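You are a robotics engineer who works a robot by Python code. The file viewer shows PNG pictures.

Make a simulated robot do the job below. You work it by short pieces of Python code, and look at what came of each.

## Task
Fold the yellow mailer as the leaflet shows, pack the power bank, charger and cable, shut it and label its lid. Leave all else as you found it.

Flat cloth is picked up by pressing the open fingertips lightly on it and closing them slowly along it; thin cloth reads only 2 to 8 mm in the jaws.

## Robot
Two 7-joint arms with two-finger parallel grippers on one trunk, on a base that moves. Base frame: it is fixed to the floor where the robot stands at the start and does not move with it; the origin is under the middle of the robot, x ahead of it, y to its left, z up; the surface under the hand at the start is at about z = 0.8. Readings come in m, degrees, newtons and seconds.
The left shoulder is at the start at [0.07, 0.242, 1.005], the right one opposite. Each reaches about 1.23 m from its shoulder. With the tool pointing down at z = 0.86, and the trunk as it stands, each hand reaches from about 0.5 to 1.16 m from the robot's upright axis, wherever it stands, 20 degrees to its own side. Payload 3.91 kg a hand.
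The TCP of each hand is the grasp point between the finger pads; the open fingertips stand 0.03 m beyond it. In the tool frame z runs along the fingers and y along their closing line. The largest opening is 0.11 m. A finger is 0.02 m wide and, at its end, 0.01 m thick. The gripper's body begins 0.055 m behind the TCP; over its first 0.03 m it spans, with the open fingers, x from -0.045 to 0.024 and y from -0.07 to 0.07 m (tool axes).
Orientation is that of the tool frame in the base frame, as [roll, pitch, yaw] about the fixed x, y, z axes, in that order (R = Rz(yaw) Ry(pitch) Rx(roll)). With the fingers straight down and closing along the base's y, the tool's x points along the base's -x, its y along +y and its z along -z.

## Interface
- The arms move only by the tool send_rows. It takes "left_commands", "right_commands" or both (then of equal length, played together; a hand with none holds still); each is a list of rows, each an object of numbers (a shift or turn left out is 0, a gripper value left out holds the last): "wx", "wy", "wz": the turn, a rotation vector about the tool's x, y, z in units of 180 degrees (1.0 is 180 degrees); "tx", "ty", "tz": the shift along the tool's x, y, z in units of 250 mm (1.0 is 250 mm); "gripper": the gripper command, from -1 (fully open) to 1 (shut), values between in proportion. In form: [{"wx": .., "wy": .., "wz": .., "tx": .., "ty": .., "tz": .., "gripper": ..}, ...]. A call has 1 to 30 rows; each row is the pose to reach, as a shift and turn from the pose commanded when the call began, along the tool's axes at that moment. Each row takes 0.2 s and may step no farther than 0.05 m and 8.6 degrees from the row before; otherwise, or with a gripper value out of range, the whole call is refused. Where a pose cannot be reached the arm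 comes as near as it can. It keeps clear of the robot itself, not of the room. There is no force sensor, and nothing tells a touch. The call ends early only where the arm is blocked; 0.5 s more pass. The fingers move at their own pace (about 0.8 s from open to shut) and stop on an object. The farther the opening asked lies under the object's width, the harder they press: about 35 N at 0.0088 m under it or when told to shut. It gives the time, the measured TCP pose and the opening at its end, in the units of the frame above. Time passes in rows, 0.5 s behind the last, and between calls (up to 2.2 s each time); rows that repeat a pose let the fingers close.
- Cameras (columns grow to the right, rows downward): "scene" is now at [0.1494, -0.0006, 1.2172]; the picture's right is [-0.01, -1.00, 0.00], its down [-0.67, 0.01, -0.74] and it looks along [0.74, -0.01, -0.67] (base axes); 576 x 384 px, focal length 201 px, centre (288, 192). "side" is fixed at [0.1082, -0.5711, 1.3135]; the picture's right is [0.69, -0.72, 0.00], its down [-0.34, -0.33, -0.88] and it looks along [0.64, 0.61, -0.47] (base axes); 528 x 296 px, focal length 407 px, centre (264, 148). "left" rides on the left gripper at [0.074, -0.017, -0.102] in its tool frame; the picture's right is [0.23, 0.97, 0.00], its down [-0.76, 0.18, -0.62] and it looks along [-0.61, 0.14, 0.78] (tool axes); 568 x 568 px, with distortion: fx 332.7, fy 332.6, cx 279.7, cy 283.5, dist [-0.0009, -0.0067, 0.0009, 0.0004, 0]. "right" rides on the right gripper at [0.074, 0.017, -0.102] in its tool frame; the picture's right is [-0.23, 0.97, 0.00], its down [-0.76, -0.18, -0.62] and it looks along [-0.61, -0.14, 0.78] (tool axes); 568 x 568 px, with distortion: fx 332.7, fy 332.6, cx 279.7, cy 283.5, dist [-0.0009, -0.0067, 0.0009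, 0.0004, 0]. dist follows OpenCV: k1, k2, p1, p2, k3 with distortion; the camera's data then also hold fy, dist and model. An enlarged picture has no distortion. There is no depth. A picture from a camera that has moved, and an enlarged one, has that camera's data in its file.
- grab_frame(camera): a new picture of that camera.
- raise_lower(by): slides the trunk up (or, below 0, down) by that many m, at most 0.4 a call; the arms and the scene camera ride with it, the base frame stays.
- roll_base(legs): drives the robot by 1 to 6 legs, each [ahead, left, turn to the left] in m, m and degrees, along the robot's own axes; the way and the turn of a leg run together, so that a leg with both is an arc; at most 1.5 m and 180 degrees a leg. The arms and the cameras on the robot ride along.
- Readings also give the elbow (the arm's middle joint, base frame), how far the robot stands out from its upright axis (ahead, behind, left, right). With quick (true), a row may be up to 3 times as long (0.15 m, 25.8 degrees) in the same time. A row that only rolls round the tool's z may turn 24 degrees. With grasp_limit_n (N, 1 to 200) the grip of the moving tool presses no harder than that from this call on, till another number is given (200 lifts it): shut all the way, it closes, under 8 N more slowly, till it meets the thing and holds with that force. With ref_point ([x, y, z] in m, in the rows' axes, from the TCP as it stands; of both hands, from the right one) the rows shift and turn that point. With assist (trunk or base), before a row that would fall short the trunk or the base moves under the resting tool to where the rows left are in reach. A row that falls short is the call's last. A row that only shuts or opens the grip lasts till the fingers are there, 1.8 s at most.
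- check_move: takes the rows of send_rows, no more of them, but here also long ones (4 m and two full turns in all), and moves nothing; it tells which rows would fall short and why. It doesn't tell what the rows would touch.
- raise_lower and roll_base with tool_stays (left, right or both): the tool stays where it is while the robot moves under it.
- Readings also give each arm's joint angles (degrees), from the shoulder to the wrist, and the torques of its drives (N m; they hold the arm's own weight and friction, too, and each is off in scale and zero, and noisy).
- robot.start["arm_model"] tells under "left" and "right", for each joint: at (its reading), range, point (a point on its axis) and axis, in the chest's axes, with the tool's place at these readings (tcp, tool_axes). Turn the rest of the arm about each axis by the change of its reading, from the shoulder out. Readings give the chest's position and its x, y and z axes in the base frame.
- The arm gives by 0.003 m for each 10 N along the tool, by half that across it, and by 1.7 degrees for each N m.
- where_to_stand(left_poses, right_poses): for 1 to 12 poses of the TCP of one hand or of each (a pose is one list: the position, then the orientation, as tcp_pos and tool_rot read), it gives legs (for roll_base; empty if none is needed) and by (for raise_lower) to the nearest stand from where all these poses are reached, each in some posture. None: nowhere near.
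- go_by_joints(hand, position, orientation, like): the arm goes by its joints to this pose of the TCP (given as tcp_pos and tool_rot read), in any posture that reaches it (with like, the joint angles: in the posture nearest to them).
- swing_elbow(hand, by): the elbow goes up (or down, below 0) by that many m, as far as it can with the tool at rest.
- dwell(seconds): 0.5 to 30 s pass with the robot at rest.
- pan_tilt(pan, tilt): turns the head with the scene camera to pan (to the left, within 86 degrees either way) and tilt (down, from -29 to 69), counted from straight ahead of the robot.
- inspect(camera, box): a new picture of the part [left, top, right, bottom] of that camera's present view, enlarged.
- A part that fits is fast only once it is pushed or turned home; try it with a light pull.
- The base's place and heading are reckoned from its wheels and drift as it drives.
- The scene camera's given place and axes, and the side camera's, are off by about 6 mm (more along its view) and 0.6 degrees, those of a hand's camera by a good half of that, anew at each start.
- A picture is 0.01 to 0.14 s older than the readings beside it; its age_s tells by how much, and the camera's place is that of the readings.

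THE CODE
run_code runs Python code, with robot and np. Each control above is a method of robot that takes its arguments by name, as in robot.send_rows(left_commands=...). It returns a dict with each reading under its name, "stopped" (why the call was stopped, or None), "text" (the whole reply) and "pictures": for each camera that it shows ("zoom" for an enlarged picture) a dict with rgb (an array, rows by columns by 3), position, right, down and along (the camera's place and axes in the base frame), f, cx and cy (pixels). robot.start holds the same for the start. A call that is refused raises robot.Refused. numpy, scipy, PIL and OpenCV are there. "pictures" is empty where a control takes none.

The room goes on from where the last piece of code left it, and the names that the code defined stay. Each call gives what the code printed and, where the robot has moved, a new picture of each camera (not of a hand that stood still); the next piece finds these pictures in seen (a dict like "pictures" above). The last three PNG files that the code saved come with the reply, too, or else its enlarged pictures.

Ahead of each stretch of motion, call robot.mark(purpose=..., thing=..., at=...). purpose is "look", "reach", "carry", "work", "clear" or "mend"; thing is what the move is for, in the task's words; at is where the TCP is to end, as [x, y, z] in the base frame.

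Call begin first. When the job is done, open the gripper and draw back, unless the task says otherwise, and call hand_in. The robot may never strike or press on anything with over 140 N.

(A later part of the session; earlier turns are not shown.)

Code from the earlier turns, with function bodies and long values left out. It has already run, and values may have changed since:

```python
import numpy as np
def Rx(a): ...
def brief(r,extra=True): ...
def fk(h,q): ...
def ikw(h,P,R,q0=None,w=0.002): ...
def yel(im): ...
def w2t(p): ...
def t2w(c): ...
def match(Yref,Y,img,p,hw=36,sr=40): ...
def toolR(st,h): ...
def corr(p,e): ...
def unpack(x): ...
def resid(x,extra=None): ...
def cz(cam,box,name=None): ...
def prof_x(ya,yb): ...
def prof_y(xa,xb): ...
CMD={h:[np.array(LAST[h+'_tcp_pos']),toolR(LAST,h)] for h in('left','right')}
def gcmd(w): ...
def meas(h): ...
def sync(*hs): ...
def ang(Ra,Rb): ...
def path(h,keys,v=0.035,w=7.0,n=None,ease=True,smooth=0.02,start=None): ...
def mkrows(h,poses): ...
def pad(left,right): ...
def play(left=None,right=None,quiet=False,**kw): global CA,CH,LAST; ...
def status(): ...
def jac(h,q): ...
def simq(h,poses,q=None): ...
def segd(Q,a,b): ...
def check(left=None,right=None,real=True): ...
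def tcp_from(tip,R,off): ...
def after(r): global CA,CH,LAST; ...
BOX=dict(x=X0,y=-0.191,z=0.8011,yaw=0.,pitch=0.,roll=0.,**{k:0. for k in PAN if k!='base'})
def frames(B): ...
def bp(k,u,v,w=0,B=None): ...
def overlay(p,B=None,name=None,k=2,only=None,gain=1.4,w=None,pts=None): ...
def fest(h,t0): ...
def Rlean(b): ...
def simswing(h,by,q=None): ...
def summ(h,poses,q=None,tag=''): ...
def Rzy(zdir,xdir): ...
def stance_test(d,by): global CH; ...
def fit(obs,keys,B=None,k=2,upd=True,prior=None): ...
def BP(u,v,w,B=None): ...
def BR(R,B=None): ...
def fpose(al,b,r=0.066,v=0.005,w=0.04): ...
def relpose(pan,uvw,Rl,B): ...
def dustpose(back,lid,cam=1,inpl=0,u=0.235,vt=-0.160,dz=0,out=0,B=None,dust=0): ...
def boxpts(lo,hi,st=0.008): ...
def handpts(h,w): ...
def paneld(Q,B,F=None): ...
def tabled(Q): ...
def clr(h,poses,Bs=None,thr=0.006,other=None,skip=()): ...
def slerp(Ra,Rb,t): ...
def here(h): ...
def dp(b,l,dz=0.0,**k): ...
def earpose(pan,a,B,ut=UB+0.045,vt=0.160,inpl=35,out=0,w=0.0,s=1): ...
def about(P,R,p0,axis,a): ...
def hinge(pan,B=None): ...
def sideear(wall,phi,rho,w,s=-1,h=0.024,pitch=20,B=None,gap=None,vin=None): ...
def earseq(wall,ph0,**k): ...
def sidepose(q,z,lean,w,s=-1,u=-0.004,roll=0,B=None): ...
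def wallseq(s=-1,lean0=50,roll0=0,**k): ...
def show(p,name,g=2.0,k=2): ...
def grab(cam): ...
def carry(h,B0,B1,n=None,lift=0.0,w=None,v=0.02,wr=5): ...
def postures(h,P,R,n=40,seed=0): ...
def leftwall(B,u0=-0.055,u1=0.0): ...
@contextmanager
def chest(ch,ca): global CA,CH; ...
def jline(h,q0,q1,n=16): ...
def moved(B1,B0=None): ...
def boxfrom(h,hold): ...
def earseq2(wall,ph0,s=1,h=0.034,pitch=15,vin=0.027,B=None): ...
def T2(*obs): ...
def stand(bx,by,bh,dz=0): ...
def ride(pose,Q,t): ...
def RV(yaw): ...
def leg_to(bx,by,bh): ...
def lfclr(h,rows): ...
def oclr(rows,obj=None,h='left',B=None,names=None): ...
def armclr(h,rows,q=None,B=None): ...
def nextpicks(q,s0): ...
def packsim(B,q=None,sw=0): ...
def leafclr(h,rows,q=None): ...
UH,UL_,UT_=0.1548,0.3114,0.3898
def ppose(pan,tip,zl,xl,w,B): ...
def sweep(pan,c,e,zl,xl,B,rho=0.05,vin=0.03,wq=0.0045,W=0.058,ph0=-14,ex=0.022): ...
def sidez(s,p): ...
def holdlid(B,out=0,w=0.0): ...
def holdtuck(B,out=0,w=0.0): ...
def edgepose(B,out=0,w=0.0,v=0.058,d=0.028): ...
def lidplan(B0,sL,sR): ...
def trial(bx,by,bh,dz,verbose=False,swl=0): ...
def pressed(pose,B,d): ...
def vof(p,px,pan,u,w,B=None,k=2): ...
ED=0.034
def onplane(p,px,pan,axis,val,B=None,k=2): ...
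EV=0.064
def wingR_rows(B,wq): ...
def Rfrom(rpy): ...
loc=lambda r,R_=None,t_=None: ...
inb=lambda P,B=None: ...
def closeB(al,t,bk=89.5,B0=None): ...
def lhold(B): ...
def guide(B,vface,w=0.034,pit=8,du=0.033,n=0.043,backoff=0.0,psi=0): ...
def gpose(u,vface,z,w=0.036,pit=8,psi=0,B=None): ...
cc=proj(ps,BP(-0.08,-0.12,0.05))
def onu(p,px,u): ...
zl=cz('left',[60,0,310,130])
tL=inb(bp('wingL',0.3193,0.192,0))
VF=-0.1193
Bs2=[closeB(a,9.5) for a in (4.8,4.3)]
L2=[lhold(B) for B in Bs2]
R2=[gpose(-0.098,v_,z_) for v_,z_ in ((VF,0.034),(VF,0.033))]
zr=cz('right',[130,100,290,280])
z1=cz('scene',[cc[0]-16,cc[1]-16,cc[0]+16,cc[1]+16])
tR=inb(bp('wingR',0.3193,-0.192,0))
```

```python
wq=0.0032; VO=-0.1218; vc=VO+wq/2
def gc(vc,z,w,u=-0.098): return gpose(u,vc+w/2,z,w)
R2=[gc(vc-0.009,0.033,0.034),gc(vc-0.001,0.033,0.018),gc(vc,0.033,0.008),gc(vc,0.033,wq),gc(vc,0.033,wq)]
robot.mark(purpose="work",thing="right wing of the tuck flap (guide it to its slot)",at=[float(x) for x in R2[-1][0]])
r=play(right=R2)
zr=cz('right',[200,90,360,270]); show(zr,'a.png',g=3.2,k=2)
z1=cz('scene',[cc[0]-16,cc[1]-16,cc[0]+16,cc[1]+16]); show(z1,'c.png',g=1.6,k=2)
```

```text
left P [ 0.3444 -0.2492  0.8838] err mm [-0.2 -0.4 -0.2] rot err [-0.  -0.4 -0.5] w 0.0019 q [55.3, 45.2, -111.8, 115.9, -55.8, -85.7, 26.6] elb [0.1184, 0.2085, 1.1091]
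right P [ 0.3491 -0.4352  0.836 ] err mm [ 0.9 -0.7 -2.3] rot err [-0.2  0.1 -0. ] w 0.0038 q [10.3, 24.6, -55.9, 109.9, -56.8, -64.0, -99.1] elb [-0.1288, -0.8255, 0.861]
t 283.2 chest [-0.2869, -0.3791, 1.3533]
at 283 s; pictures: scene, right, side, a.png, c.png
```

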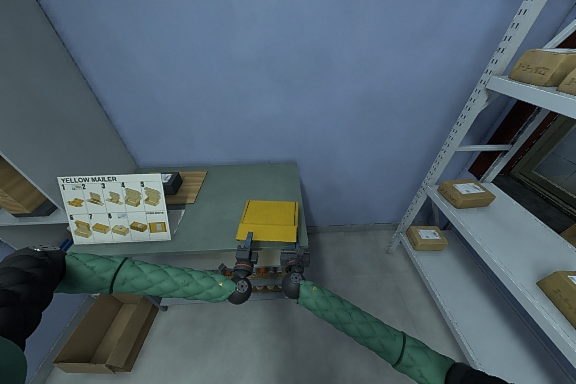

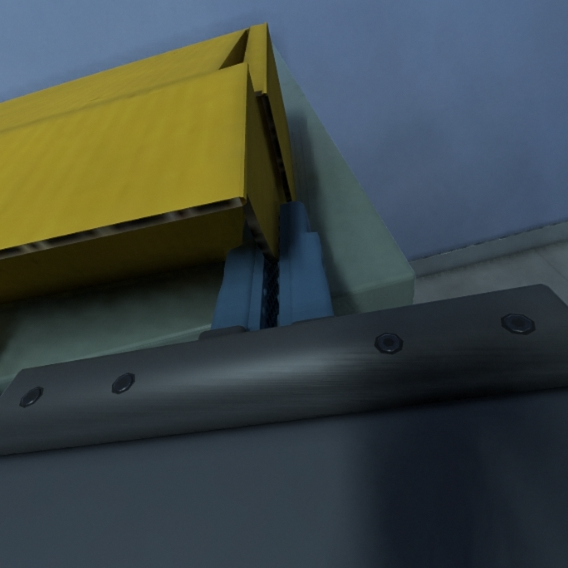

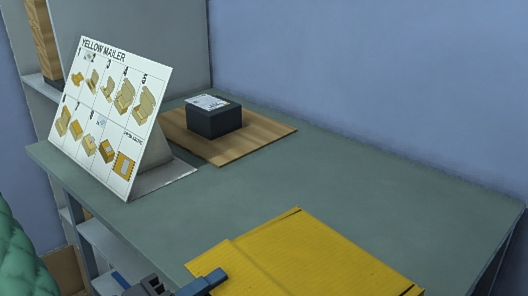

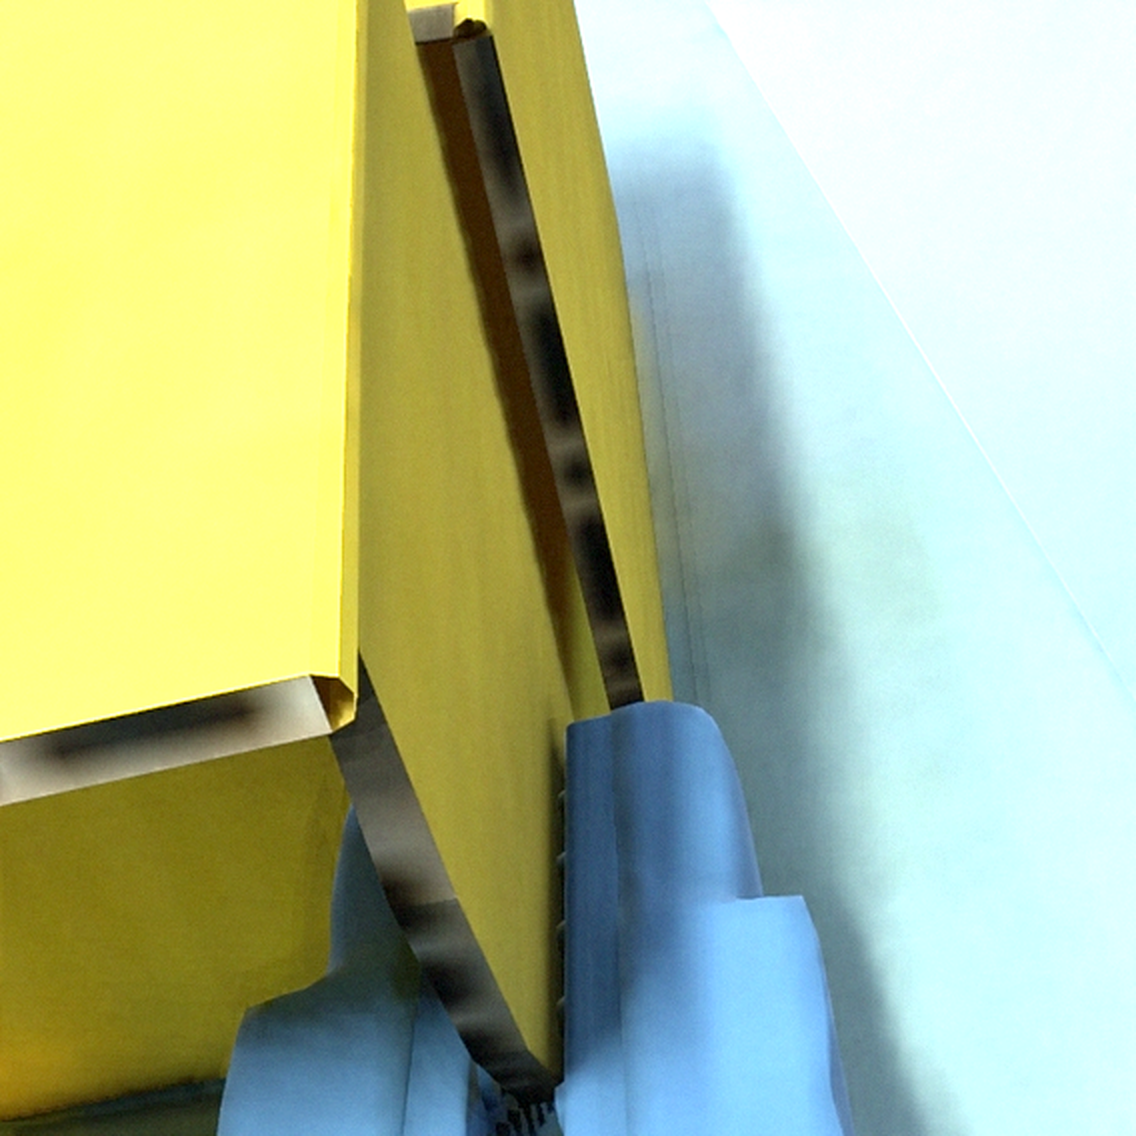

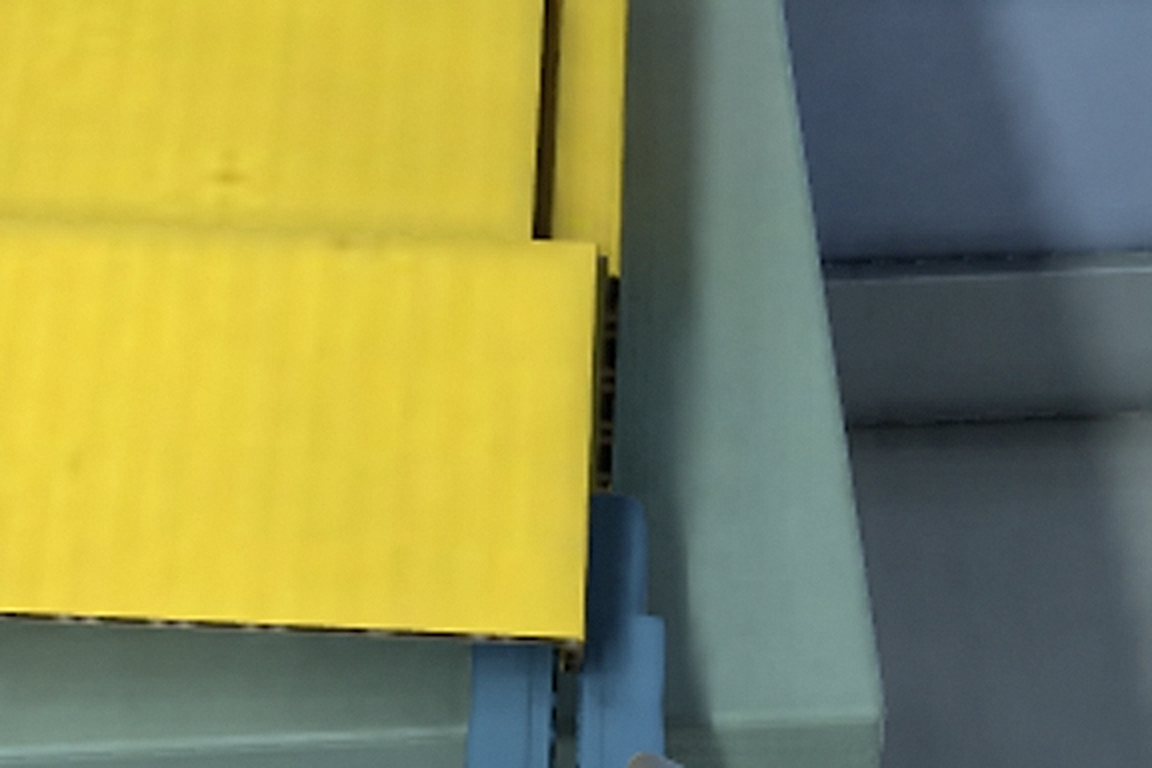

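```python
vc2=vc-0.0019
Bs3=[closeB(a,t) for a,t in ((4.3,9.5),(4.0,9.5),(3.0,10),(1.8,11),(1.0,12.2))]; L3=[lhold(B) for B in Bs3]
R3=[gc(vc2,z_,wq,u_) for z_,u_ in ((0.0335,-0.098),(0.033,-0.098),(0.031,-0.0975),(0.029,-0.097),(0.0275,-0.096))]
clr('right',R3,Bs3,thr=0.008,other=L3,skip=('f:wingR',))
robot.mark(purpose="work",thing="lid of the yellow mailer (wings into the side slots)",at=[float(x) for x in L3[-1][0]])
r=play(left=L3,right=R3); BOX.update(Bs3[-1])
zr=cz('right',[200,70,360,250]); show(zr,'a.png',g=3.2,k=2)
zl=cz('left',[60,0,310,130]); show(zl,'b.png',g=3.0,k=2)
z1=cz('scene',[cc[0]-16,cc[1]-16,cc[0]+16,cc[1]+16]); show(z1,'c.png',g=1.6,k=2)
```

```text
left P [ 0.3446 -0.2498  0.8686] err mm [-0.7 -0.9  1.2] rot err [ 0.  -0.5 -0.3] w 0.0019 q [53.3, 43.5, -112.0, 111.6, -62.5, -88.6, 29.2] elb [0.1172, 0.1949, 1.0926]
right P [ 0.351  -0.4372  0.8333] err mm [ 1.  -0.6  0.5] rot err [-0.2  0.1 -0. ] w 0.0033 q [10.2, 24.6, -55.9, 109.4, -57.1, -63.7, -98.6] elb [-0.1314, -0.8265, 0.8613]
t 284.7 chest [-0.2867, -0.3789, 1.3533]
at 285 s; pictures: scene, right, left, side, a.png, b.png, c.png
```

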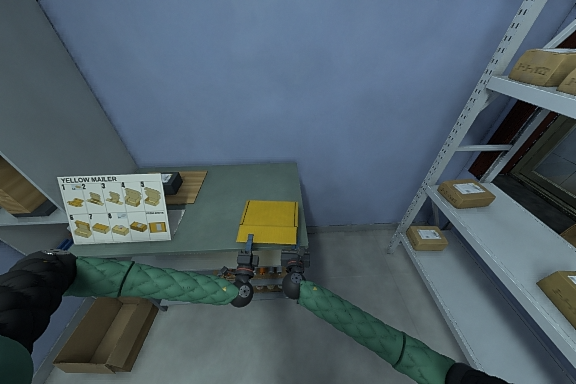

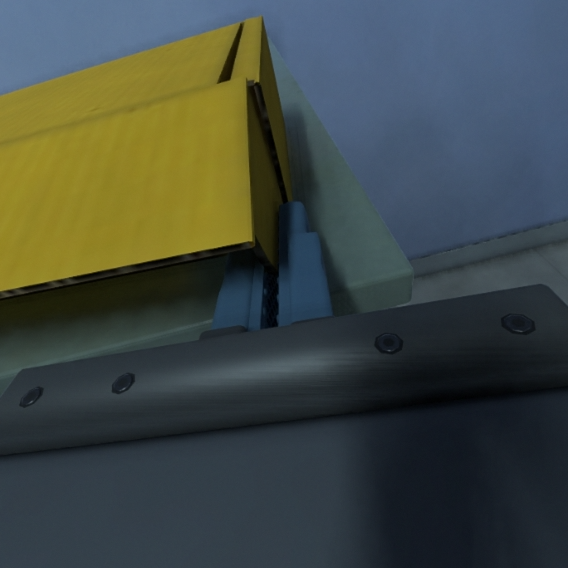

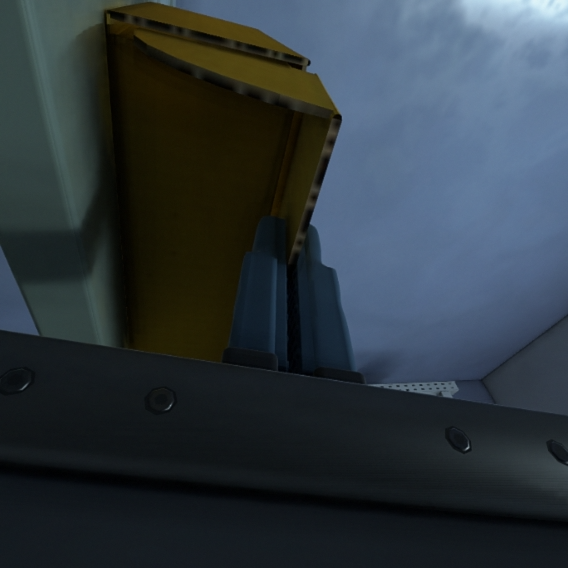

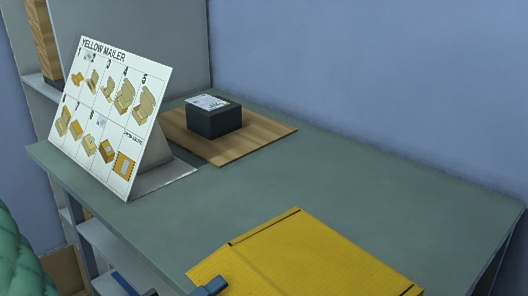

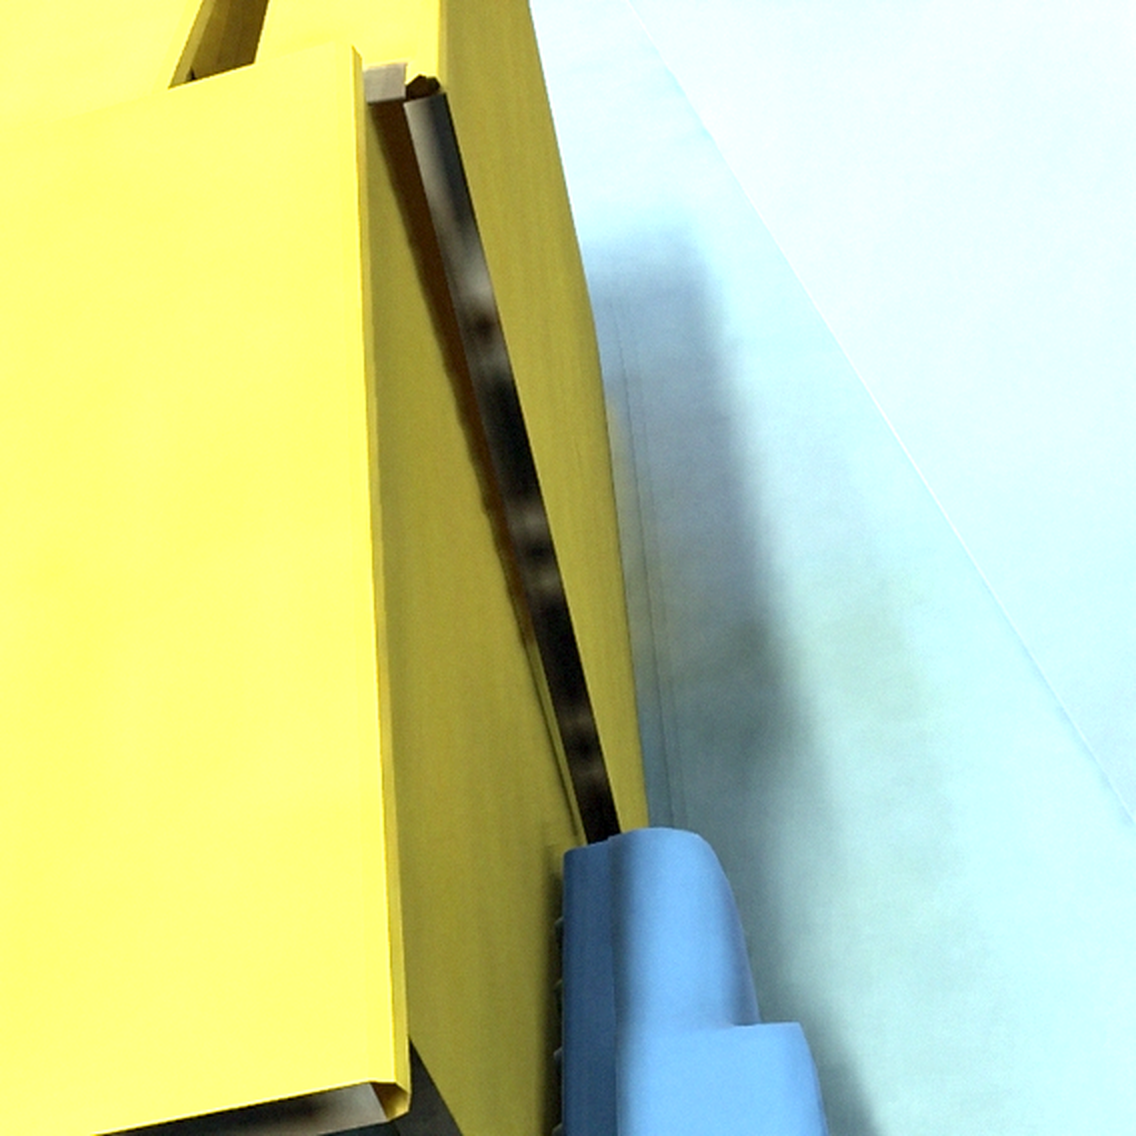

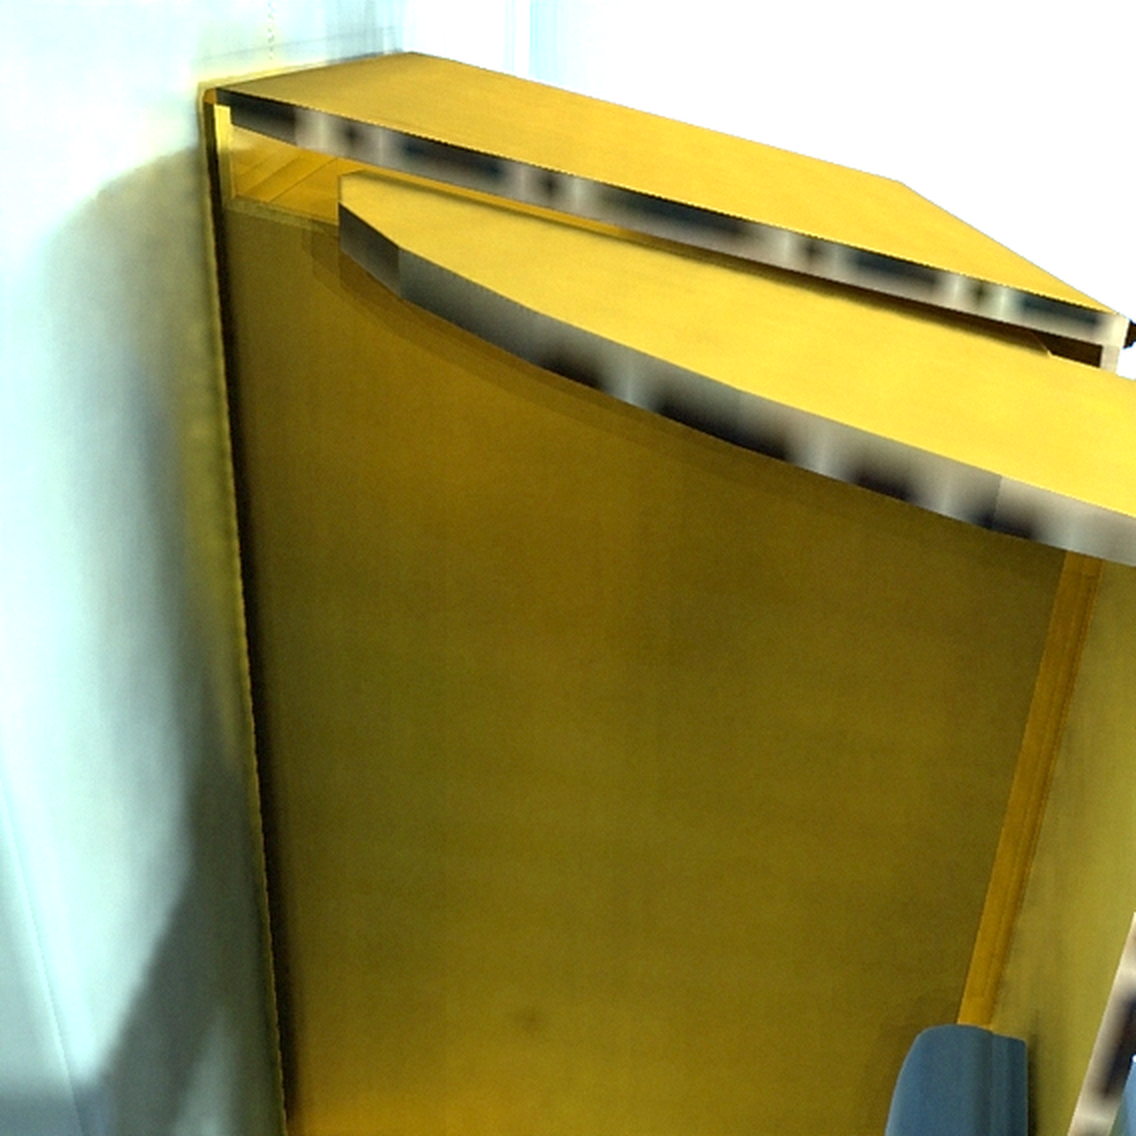

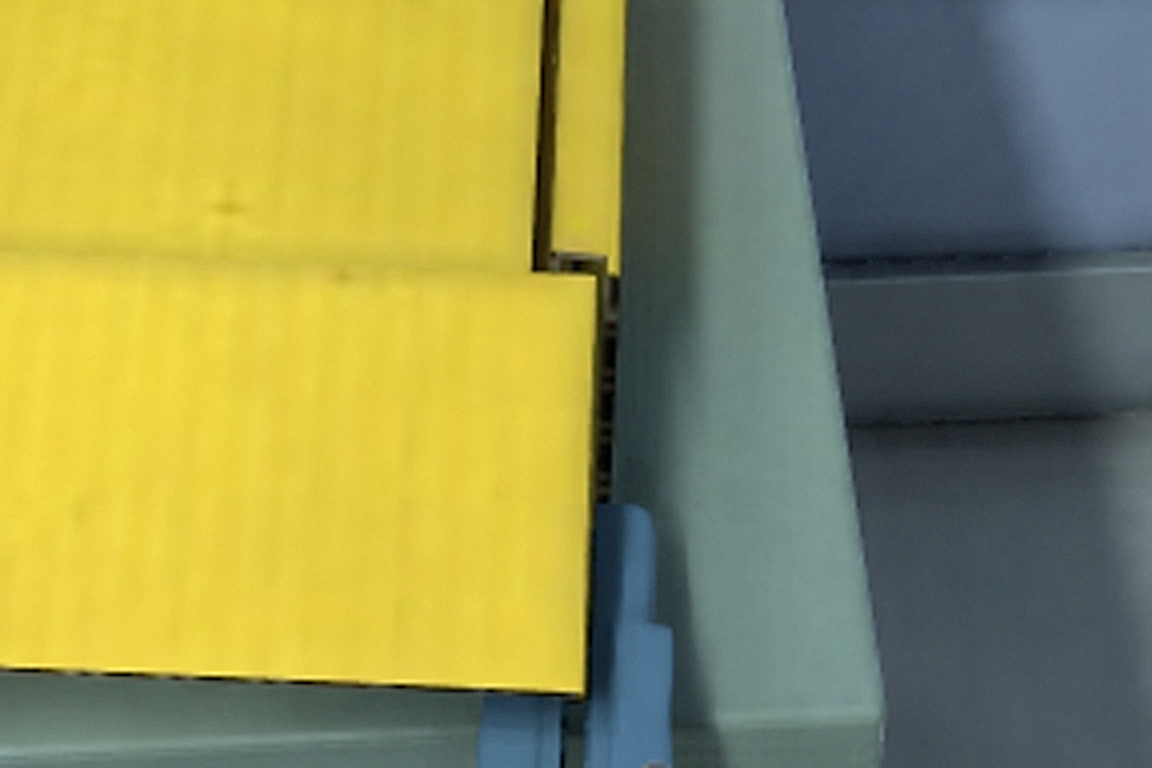

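```python
def tp(u,v,z,pit,w,psi=0,x=[0,0,1]):
    cp,sp=np.cos(np.radians(pit)),np.sin(np.radians(pit)); c_,s_=np.cos(np.radians(psi)),np.sin(np.radians(psi))
    return ppose('base',[u,v,z],[cp*c_,cp*s_,-sp],x,w,BOX)
ZL=0.0792
PIT=50; ztouch=ZL+0.01*np.cos(np.radians(PIT))-0.001
keys=[tp(-0.150,vc2,0.031,8,0.012),tp(-0.174,vc2+0.004,0.045,14,0.02),tp(-0.165,-0.108,0.088,26,0.03,4),tp(-0.105,-0.08,0.112,42,0.04,8),tp(-0.058,-0.062,0.102,PIT,0.04,10)]
R4=path('right',keys,v=0.022,w=6,smooth=0.006)+[tp(-0.056,-0.062,ztouch+0.004,PIT,0.04,10),tp(-0.056,-0.062,ztouch,PIT,0.04,10)]
n=len(R4); print(n)
ts=np.interp(np.arange(n),[0,1,4,6,11,n],[13,14.5,18,21,30,30]); als=np.interp(np.arange(n),[0,2,n],[0.7,0.2,0.2])
Bs4=[closeB(a,t) for a,t in zip(als,ts)]; L4=[lhold(B) for B in Bs4]
clr('right',R4,Bs4,thr=0.009,other=L4); clr('left',L4,Bs4,thr=0.009,skip=('f:tuck',))
for r_,t in zip(R4,ts): print(np.round(inb(r_[0]+r_[1][:,2]*0.03)*1000),round(t,1),round(r_[2],3))
summ('right',R4); summ('left',L4)
print(robot.check_move(left_commands=mkrows('left',L4),right_commands=mkrows('right',R4))['text'])
```

```text
16
right 0 f+:wingR 2; f-:wingR 0
right 1 f+:wingR 3; f-:wingR 2
right 2 f+:wingR 4; f-:wingR 5
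right 3 f+:tuck 6; f+:wingR 8; f-:tuck 4
right 14 f+:lid 3; f-:lid 3
right 15 f+:lid -1; f-:lid -1; f-:tuck 7
[-105. -122.   28.] 13.0 0.005
[-123. -122.   30.] 14.5 0.008
[-142. -121.   35.] 15.7 0.011
[-158. -119.   42.] 16.8 0.016
[-167. -116.   53.] 18.0 0.021
[-166. -112.   68.] 19.5 0.025
[-161. -107.   83.] 21.0 0.03
[-148. -100.   92.] 22.8 0.032
[-133.  -93.  100.] 24.6 0.035
[-117.  -86.  105.] 26.4 0.038
[-100.  -78.  107.] 28.2 0.04
[-82. -71. 106.] 30.0 0.04
[-66. -65. 104.] 30.0 0.04
[-58. -62. 102.] 30.0 0.04
[-56. -62.  89.] 30.0 0.04
[-56. -62.  85.] 30.0 0.04
 right 16 end [  23.   17.  -47.  112.    1.  -86. -135.] margin [ 72.  40.  90.  20. 105.  27.  37.] err 0.0 elb [-0.01 -0.76  0.88] leaf 0.459 maxstep 8.0
 left 16 end [  50.   38. -112.   98.  -77.  -98.   36.] margin [116.  61.  35.  34.  87.  17. 136.] err 0.0 elb [0.13 0.16 1.06] leaf 0.261 maxstep 2.0
every row is in reach
at 285 s; pictures: scene, side
```

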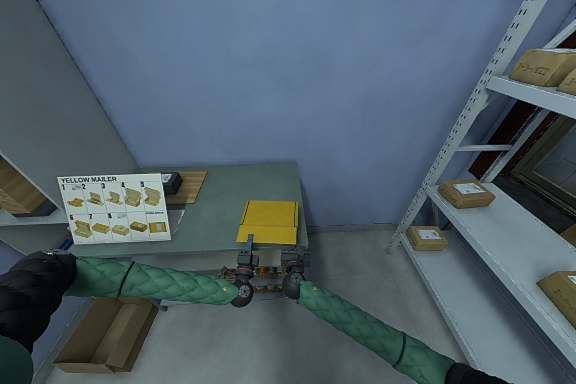

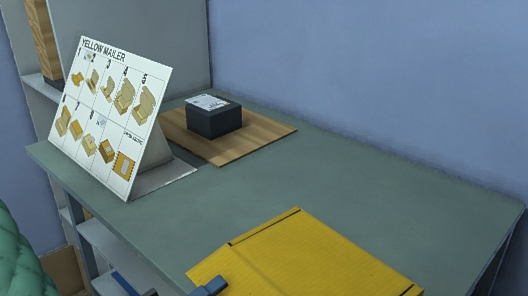

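```python
ztouch=ZL+0.01*np.cos(np.radians(PIT))-0.002
keys=[tp(-0.168,vc2,0.032,8,0.014),tp(-0.182,vc2+0.004,0.048,14,0.02),tp(-0.168,-0.108,0.090,26,0.03,4),tp(-0.105,-0.08,0.112,42,0.04,8),tp(-0.056,-0.062,0.102,PIT,0.04,10)]
R4=path('right',keys,v=0.024,w=6,smooth=0.004)+[tp(-0.054,-0.062,ztouch+0.004,PIT,0.04,10),tp(-0.054,-0.062,ztouch,PIT,0.04,10)]
R4=[(P,R,max(w,0.010)) for P,R,w in R4]
n=len(R4); print(n)
ts=np.interp(np.arange(n),[0,1,4,6,11,n],[13,14.5,17,20,30,30]); als=np.interp(np.arange(n),[0,2,n],[0.7,0.2,0.2])
Bs4=[closeB(a,t) for a,t in zip(als,ts)]; L4=[lhold(B) for B in Bs4]
clr('right',R4,Bs4,thr=0.009,other=L4)
robot.mark(purpose="work",thing="tuck flap and lid of the yellow mailer (turn the flap in, hold the lid down)",at=[float(x) for x in L4[-1][0]])
r=play(left=L4,right=R4); BOX.update(Bs4[-1])
pl=grab('left'); pr=grab('right')
overlay(pl,BOX,'a.png',gain=1.8,only=['wingL','tuck','outL'])
z1=cz('scene',[230,190,320,250]); show(z1,'c.png',g=1.5,k=2)
```

```text
16
right 0 f+:wingR 5; f-:wingR 3
right 1 f+:wingR 5; f-:wingR 3
right 2 f+:wingR 5; f-:wingR 4
right 14 f+:lid 2; f-:lid 2
right 15 f+:lid 0; f-:lid 0; f-:tuck 8
left P [ 0.3538 -0.251   0.8424] err mm [ 0.1 -1.2 -0.3] rot err [ 0.1 -0.3 -0.1] w 0.0019 q [50.6, 38.3, -112.9, 99.3, -78.1, -98.8, 35.4] elb [0.1291, 0.1578, 1.0586]
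right P [ 0.4093 -0.3851  0.9106] err mm [0.7 0.9 2.9] rot err [-0.1 -0.1 -0. ] w 0.0401 q [23.6, 17.2, -47.4, 113.3, 1.0, -86.7, -134.7] elb [-0.0037, -0.7651, 0.8817]
t 288.1 chest [-0.2863, -0.3786, 1.3534]
at 288 s; pictures: scene, right, left, side, a.png, c.png
```

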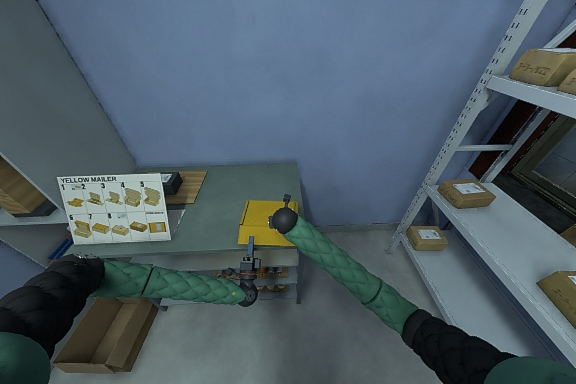

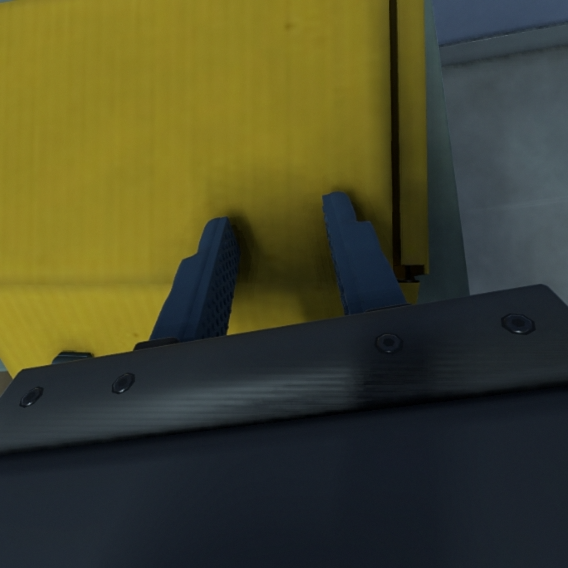

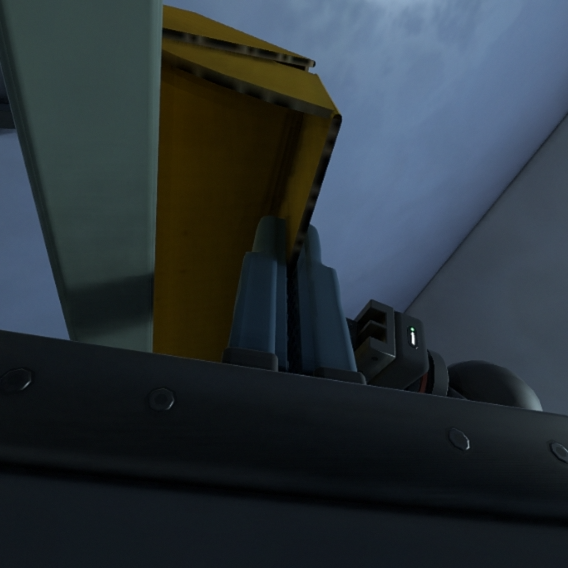

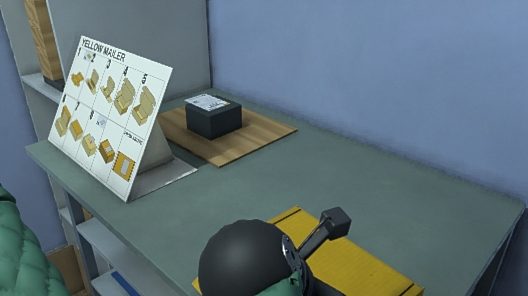

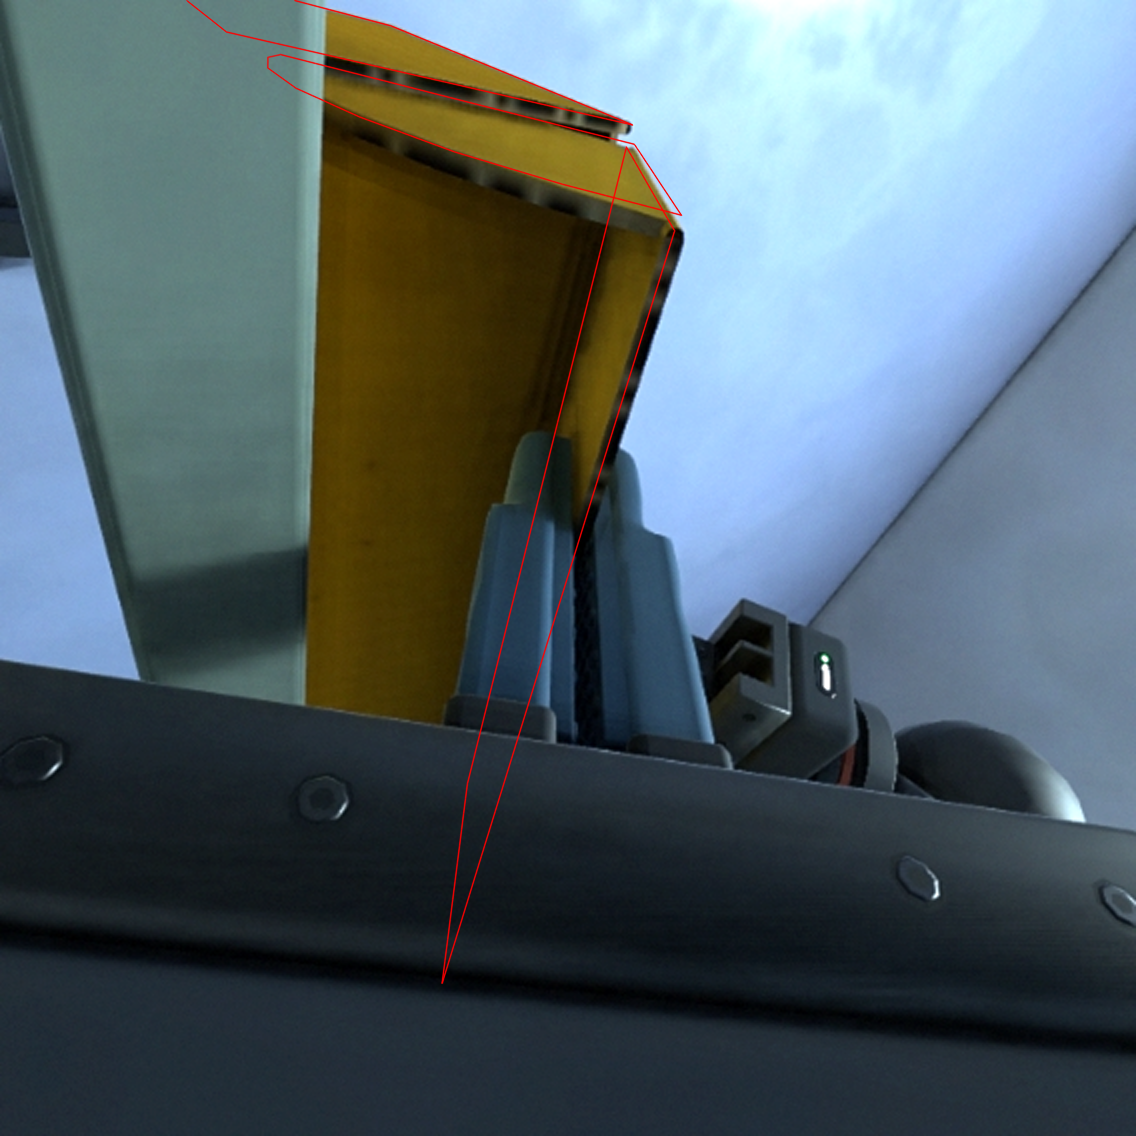

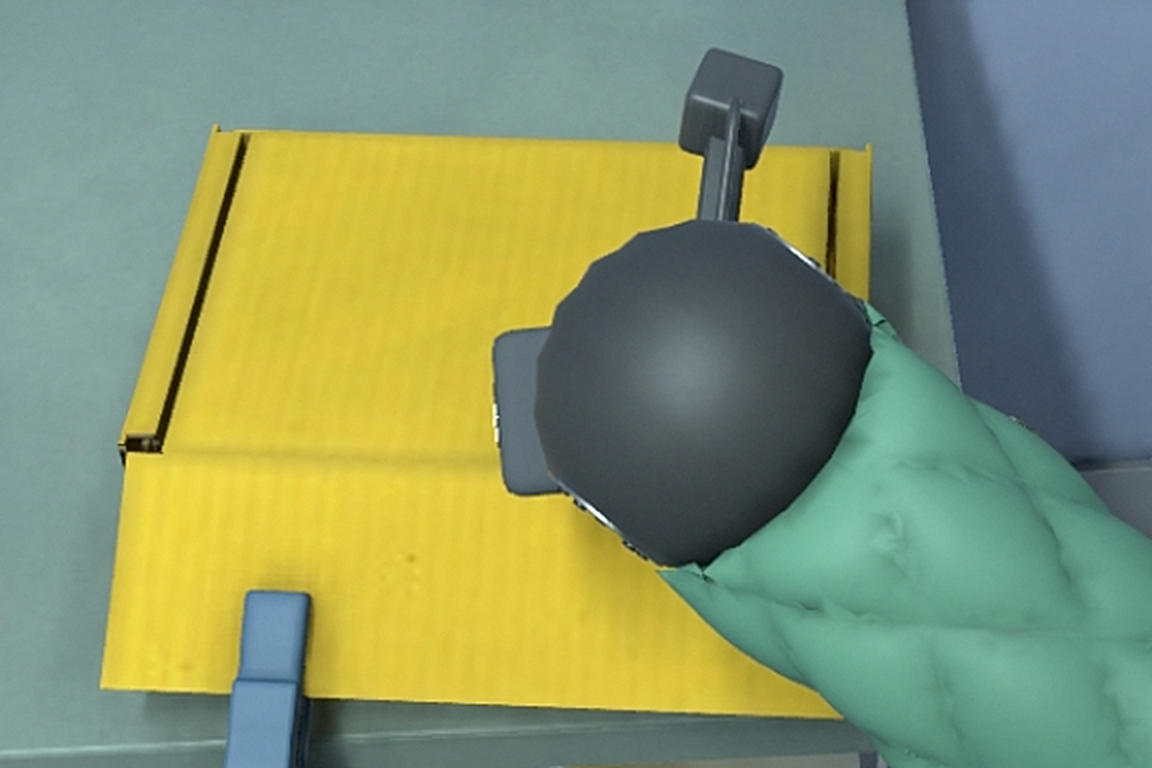

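```python
B=BOX
k1=edgepose(B,0.006,0.016,EV,ED); k2=edgepose(B,0.030,0.018,EV-0.004,ED)
k2=(k2[0],slerp(k2[1],tp(0,0,0,0,0,x=[0,1,0])[1],0.2),0.018)
k3=tp(-0.160,0.050,0.042,-10,0.016,x=[0,1,0])
L5=[k1]+path('left',[k2,k3],start=k1,v=0.016,w=6,ease=False,smooth=0)
for r_ in L5: print(np.round(inb(r_[0]+r_[1][:,2]*0.03)*1000),round(r_[2],3))
clr('left',L5,dict(BOX,tuck=36.),thr=0.012,other=[(CMD['right'][0],CMD['right'][1],0.04)]); summ('left',L5)
robot.mark(purpose="clear",thing="tuck flap of the yellow mailer",at=[float(x) for x in L5[-1][0]])
r=play(left=L5)
pl=grab('left'); show(pl,'a.png',g=2.2,k=2)
z1=cz('scene',[230,190,320,250]); show(z1,'c.png',g=1.5,k=2)
```

```text
[-123.   64.   53.] 0.016
[-135.   61.   44.] 0.017
[-145.   58.   39.] 0.018
[-152.   54.   41.] 0.017
[-160.   50.   42.] 0.016
left 0 f-:tuck -1
left 1 f-:tuck 1
left 2 f-:tuck 1
left 3 f-:tuck 6
 left 5 end [  50.   42. -113.  111.  -63.  -91.   29.] margin [115.  61.  34.  33.  86.  16. 136.] err 0.0 elb [0.11 0.19 1.07] leaf 0.263 maxstep 5.0
left P [ 0.3049 -0.2577  0.8375] err mm [-0.5  0.9 -0.4] rot err [-0.3  0.  -0.3] w 0.0162 q [50.2, 42.1, -113.5, 111.5, -63.7, -91.3, 29.0] elb [0.109, 0.1848, 1.0724]
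right P [ 0.4092 -0.385   0.9104] err mm [0.6 1.  2.7] rot err [-0.1 -0.1 -0. ] w 0.0401 q [23.6, 17.2, -47.4, 113.2, 1.1, -86.6, -134.7] elb [-0.0037, -0.7651, 0.8817]
t 289.8 chest [-0.2877, -0.3786, 1.3537]
at 290 s; pictures: scene, left, side, a.png, c.png
```

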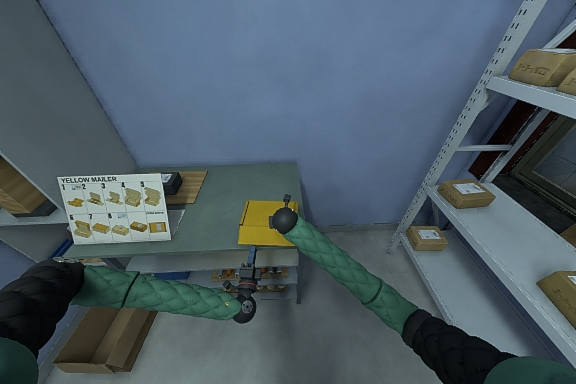

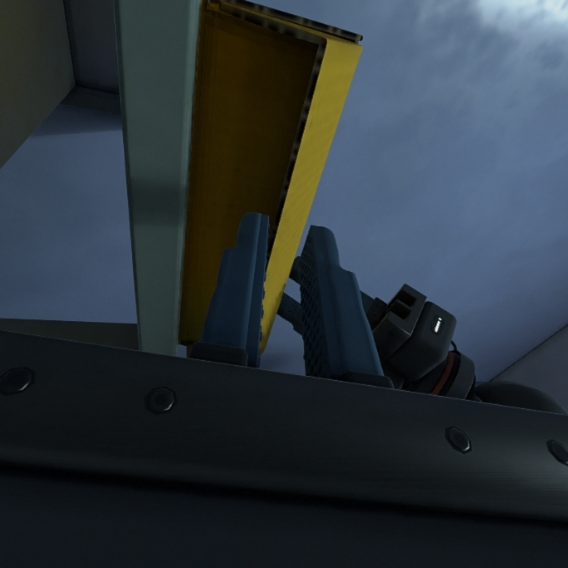

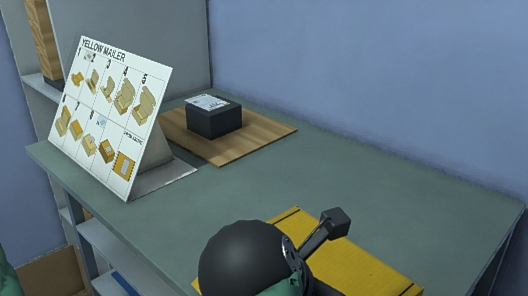

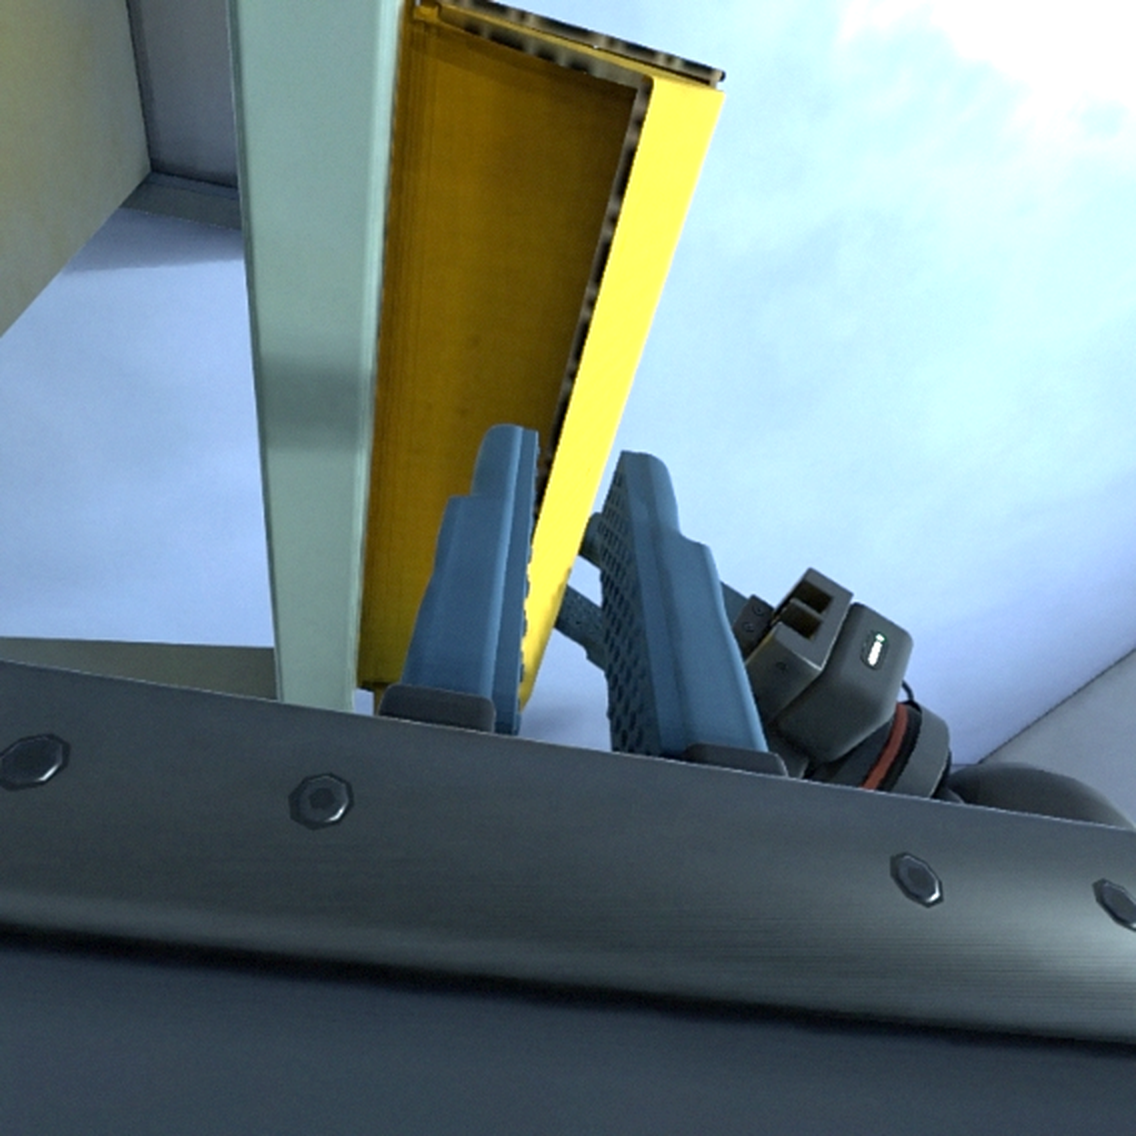

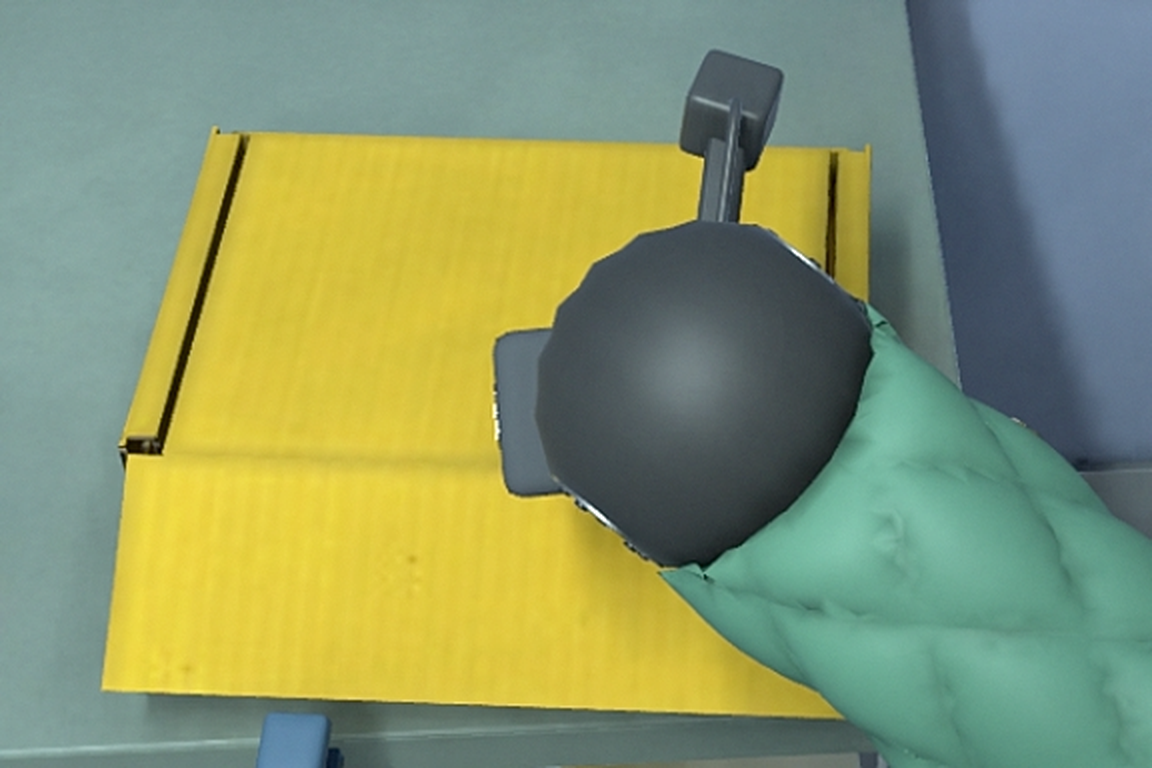

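```python
def pushpose(t,p,r=0.056,v=0.035,extra=0.0):
    B=dict(BOX,tuck=t); c=inb(bp('tuck',UL_+r,0,-0.00115+extra,B))
    sp,cp=np.sin(np.radians(p)),np.cos(np.radians(p)); tip=np.array([c[0]+0.010*sp,v,c[2]+0.010*cp])
    over=max(0,0.02*np.sin(np.radians(t+p-90.3))); tip[0]-=over
    return tp(tip[0],tip[1],tip[2],p,0.0,x=[0,1,0])
pre=[tp(-0.163,0.048,0.050,-6,0.006,x=[0,1,0]),tp(-0.160,0.045,0.062,0,0.0,x=[0,1,0]),tp(-0.147,0.041,0.067,4,0.0,x=[0,1,0])]
tt_=[28,39,51,63,74,83,88,90.3]
L6=pre+[pushpose(t,p) for t,p in zip(tt_,[7,8,8,7,5,3,2,2])]; L6+=[pushpose(90.3,2,extra=0.001)]
Bs6=[BOX]*3+[dict(BOX,tuck=max(30,t)) for t in tt_+[90.3]]
for r_ in L6: print(np.round(inb(r_[0]+r_[1][:,2]*0.03)*1000,1),round(r_[2],3))
clr('left',L6,Bs6,thr=0.012,other=[(CMD['right'][0],CMD['right'][1],0.04)]); summ('left',L6)
robot.mark(purpose="work",thing="tuck flap of the yellow mailer (push it home, wings in the slots)",at=[float(x) for x in L6[-1][0]])
r=play(left=L6); BOX['tuck']=90.0
pl=grab('left'); overlay(pl,BOX,'a.png',gain=2.0,only=['tuck','outL'])
z1=cz('scene',[230,190,320,250]); overlay(z1,BOX,'c.png',gain=1.3,only=['tuck','outL','lid','outR'])
```

```text
[-163.   48.   50.] 0.006
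[-160.   45.   62.] 0.0
[-147.   41.   67.] 0.0
[-128.    35.    63.4] 0.0
[-122.1   35.    54.3] 0.0
[-114.    35.    45.8] 0.0
[-104.5   35.    39.2] 0.0
[-95.   35.   35.1] 0.0
[-86.8  35.   33.1] 0.0
[-82.1  35.   32.6] 0.0
[-80.5  35.   32.5] 0.0
[-79.5  35.   32.5] 0.0
left 3 f+:tuck 10; f-:tuck 2
left 4 f+:tuck 7; f-:tuck -0
left 5 f+:tuck 5; f-:tuck -0
left 6 f+:tuck 3; f-:tuck -0
left 7 f+:tuck 2; f-:tuck -0
left 8 f+:front 6; f+:tuck 1; f-:front 7; f-:tuck -0
left 9 f+:front 1; f+:tuck 0; f-:front 2; f-:tuck 0
left 10 f+:front -0; f+:tuck -0; f-:front 1; f-:tuck 0
left 11 f+:front -1; f+:tuck -1; f-:front -0; f-:tuck -1
 left 12 end [  54.   40. -110.  108.  -47.  -80.   27.] margin [115.  63.  34.  25. 105.  26. 145.] err 0.0 elb [0.14 0.17 1.09] leaf 0.281 maxstep 7.0
left P [ 0.3816 -0.2807  0.8343] err mm [-1.7  1.6 -0.4] rot err [-0.3 -0.1 -0. ] w 0.0 q [54.2, 40.3, -109.5, 109.5, -47.4, -81.0, 26.5] elb [0.1404, 0.1708, 1.0908]
right P [ 0.4106 -0.3857  0.9106] err mm [2.  0.3 2.9] rot err [-0.1 -0.6 -0.1] w 0.0401 q [23.6, 17.2, -47.4, 113.1, 0.7, -86.2, -134.6] elb [-0.0063, -0.7647, 0.8833]
t 292.5 chest [-0.2877, -0.3779, 1.3522]
at 293 s; pictures: scene, left, side, a.png, c.png
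```

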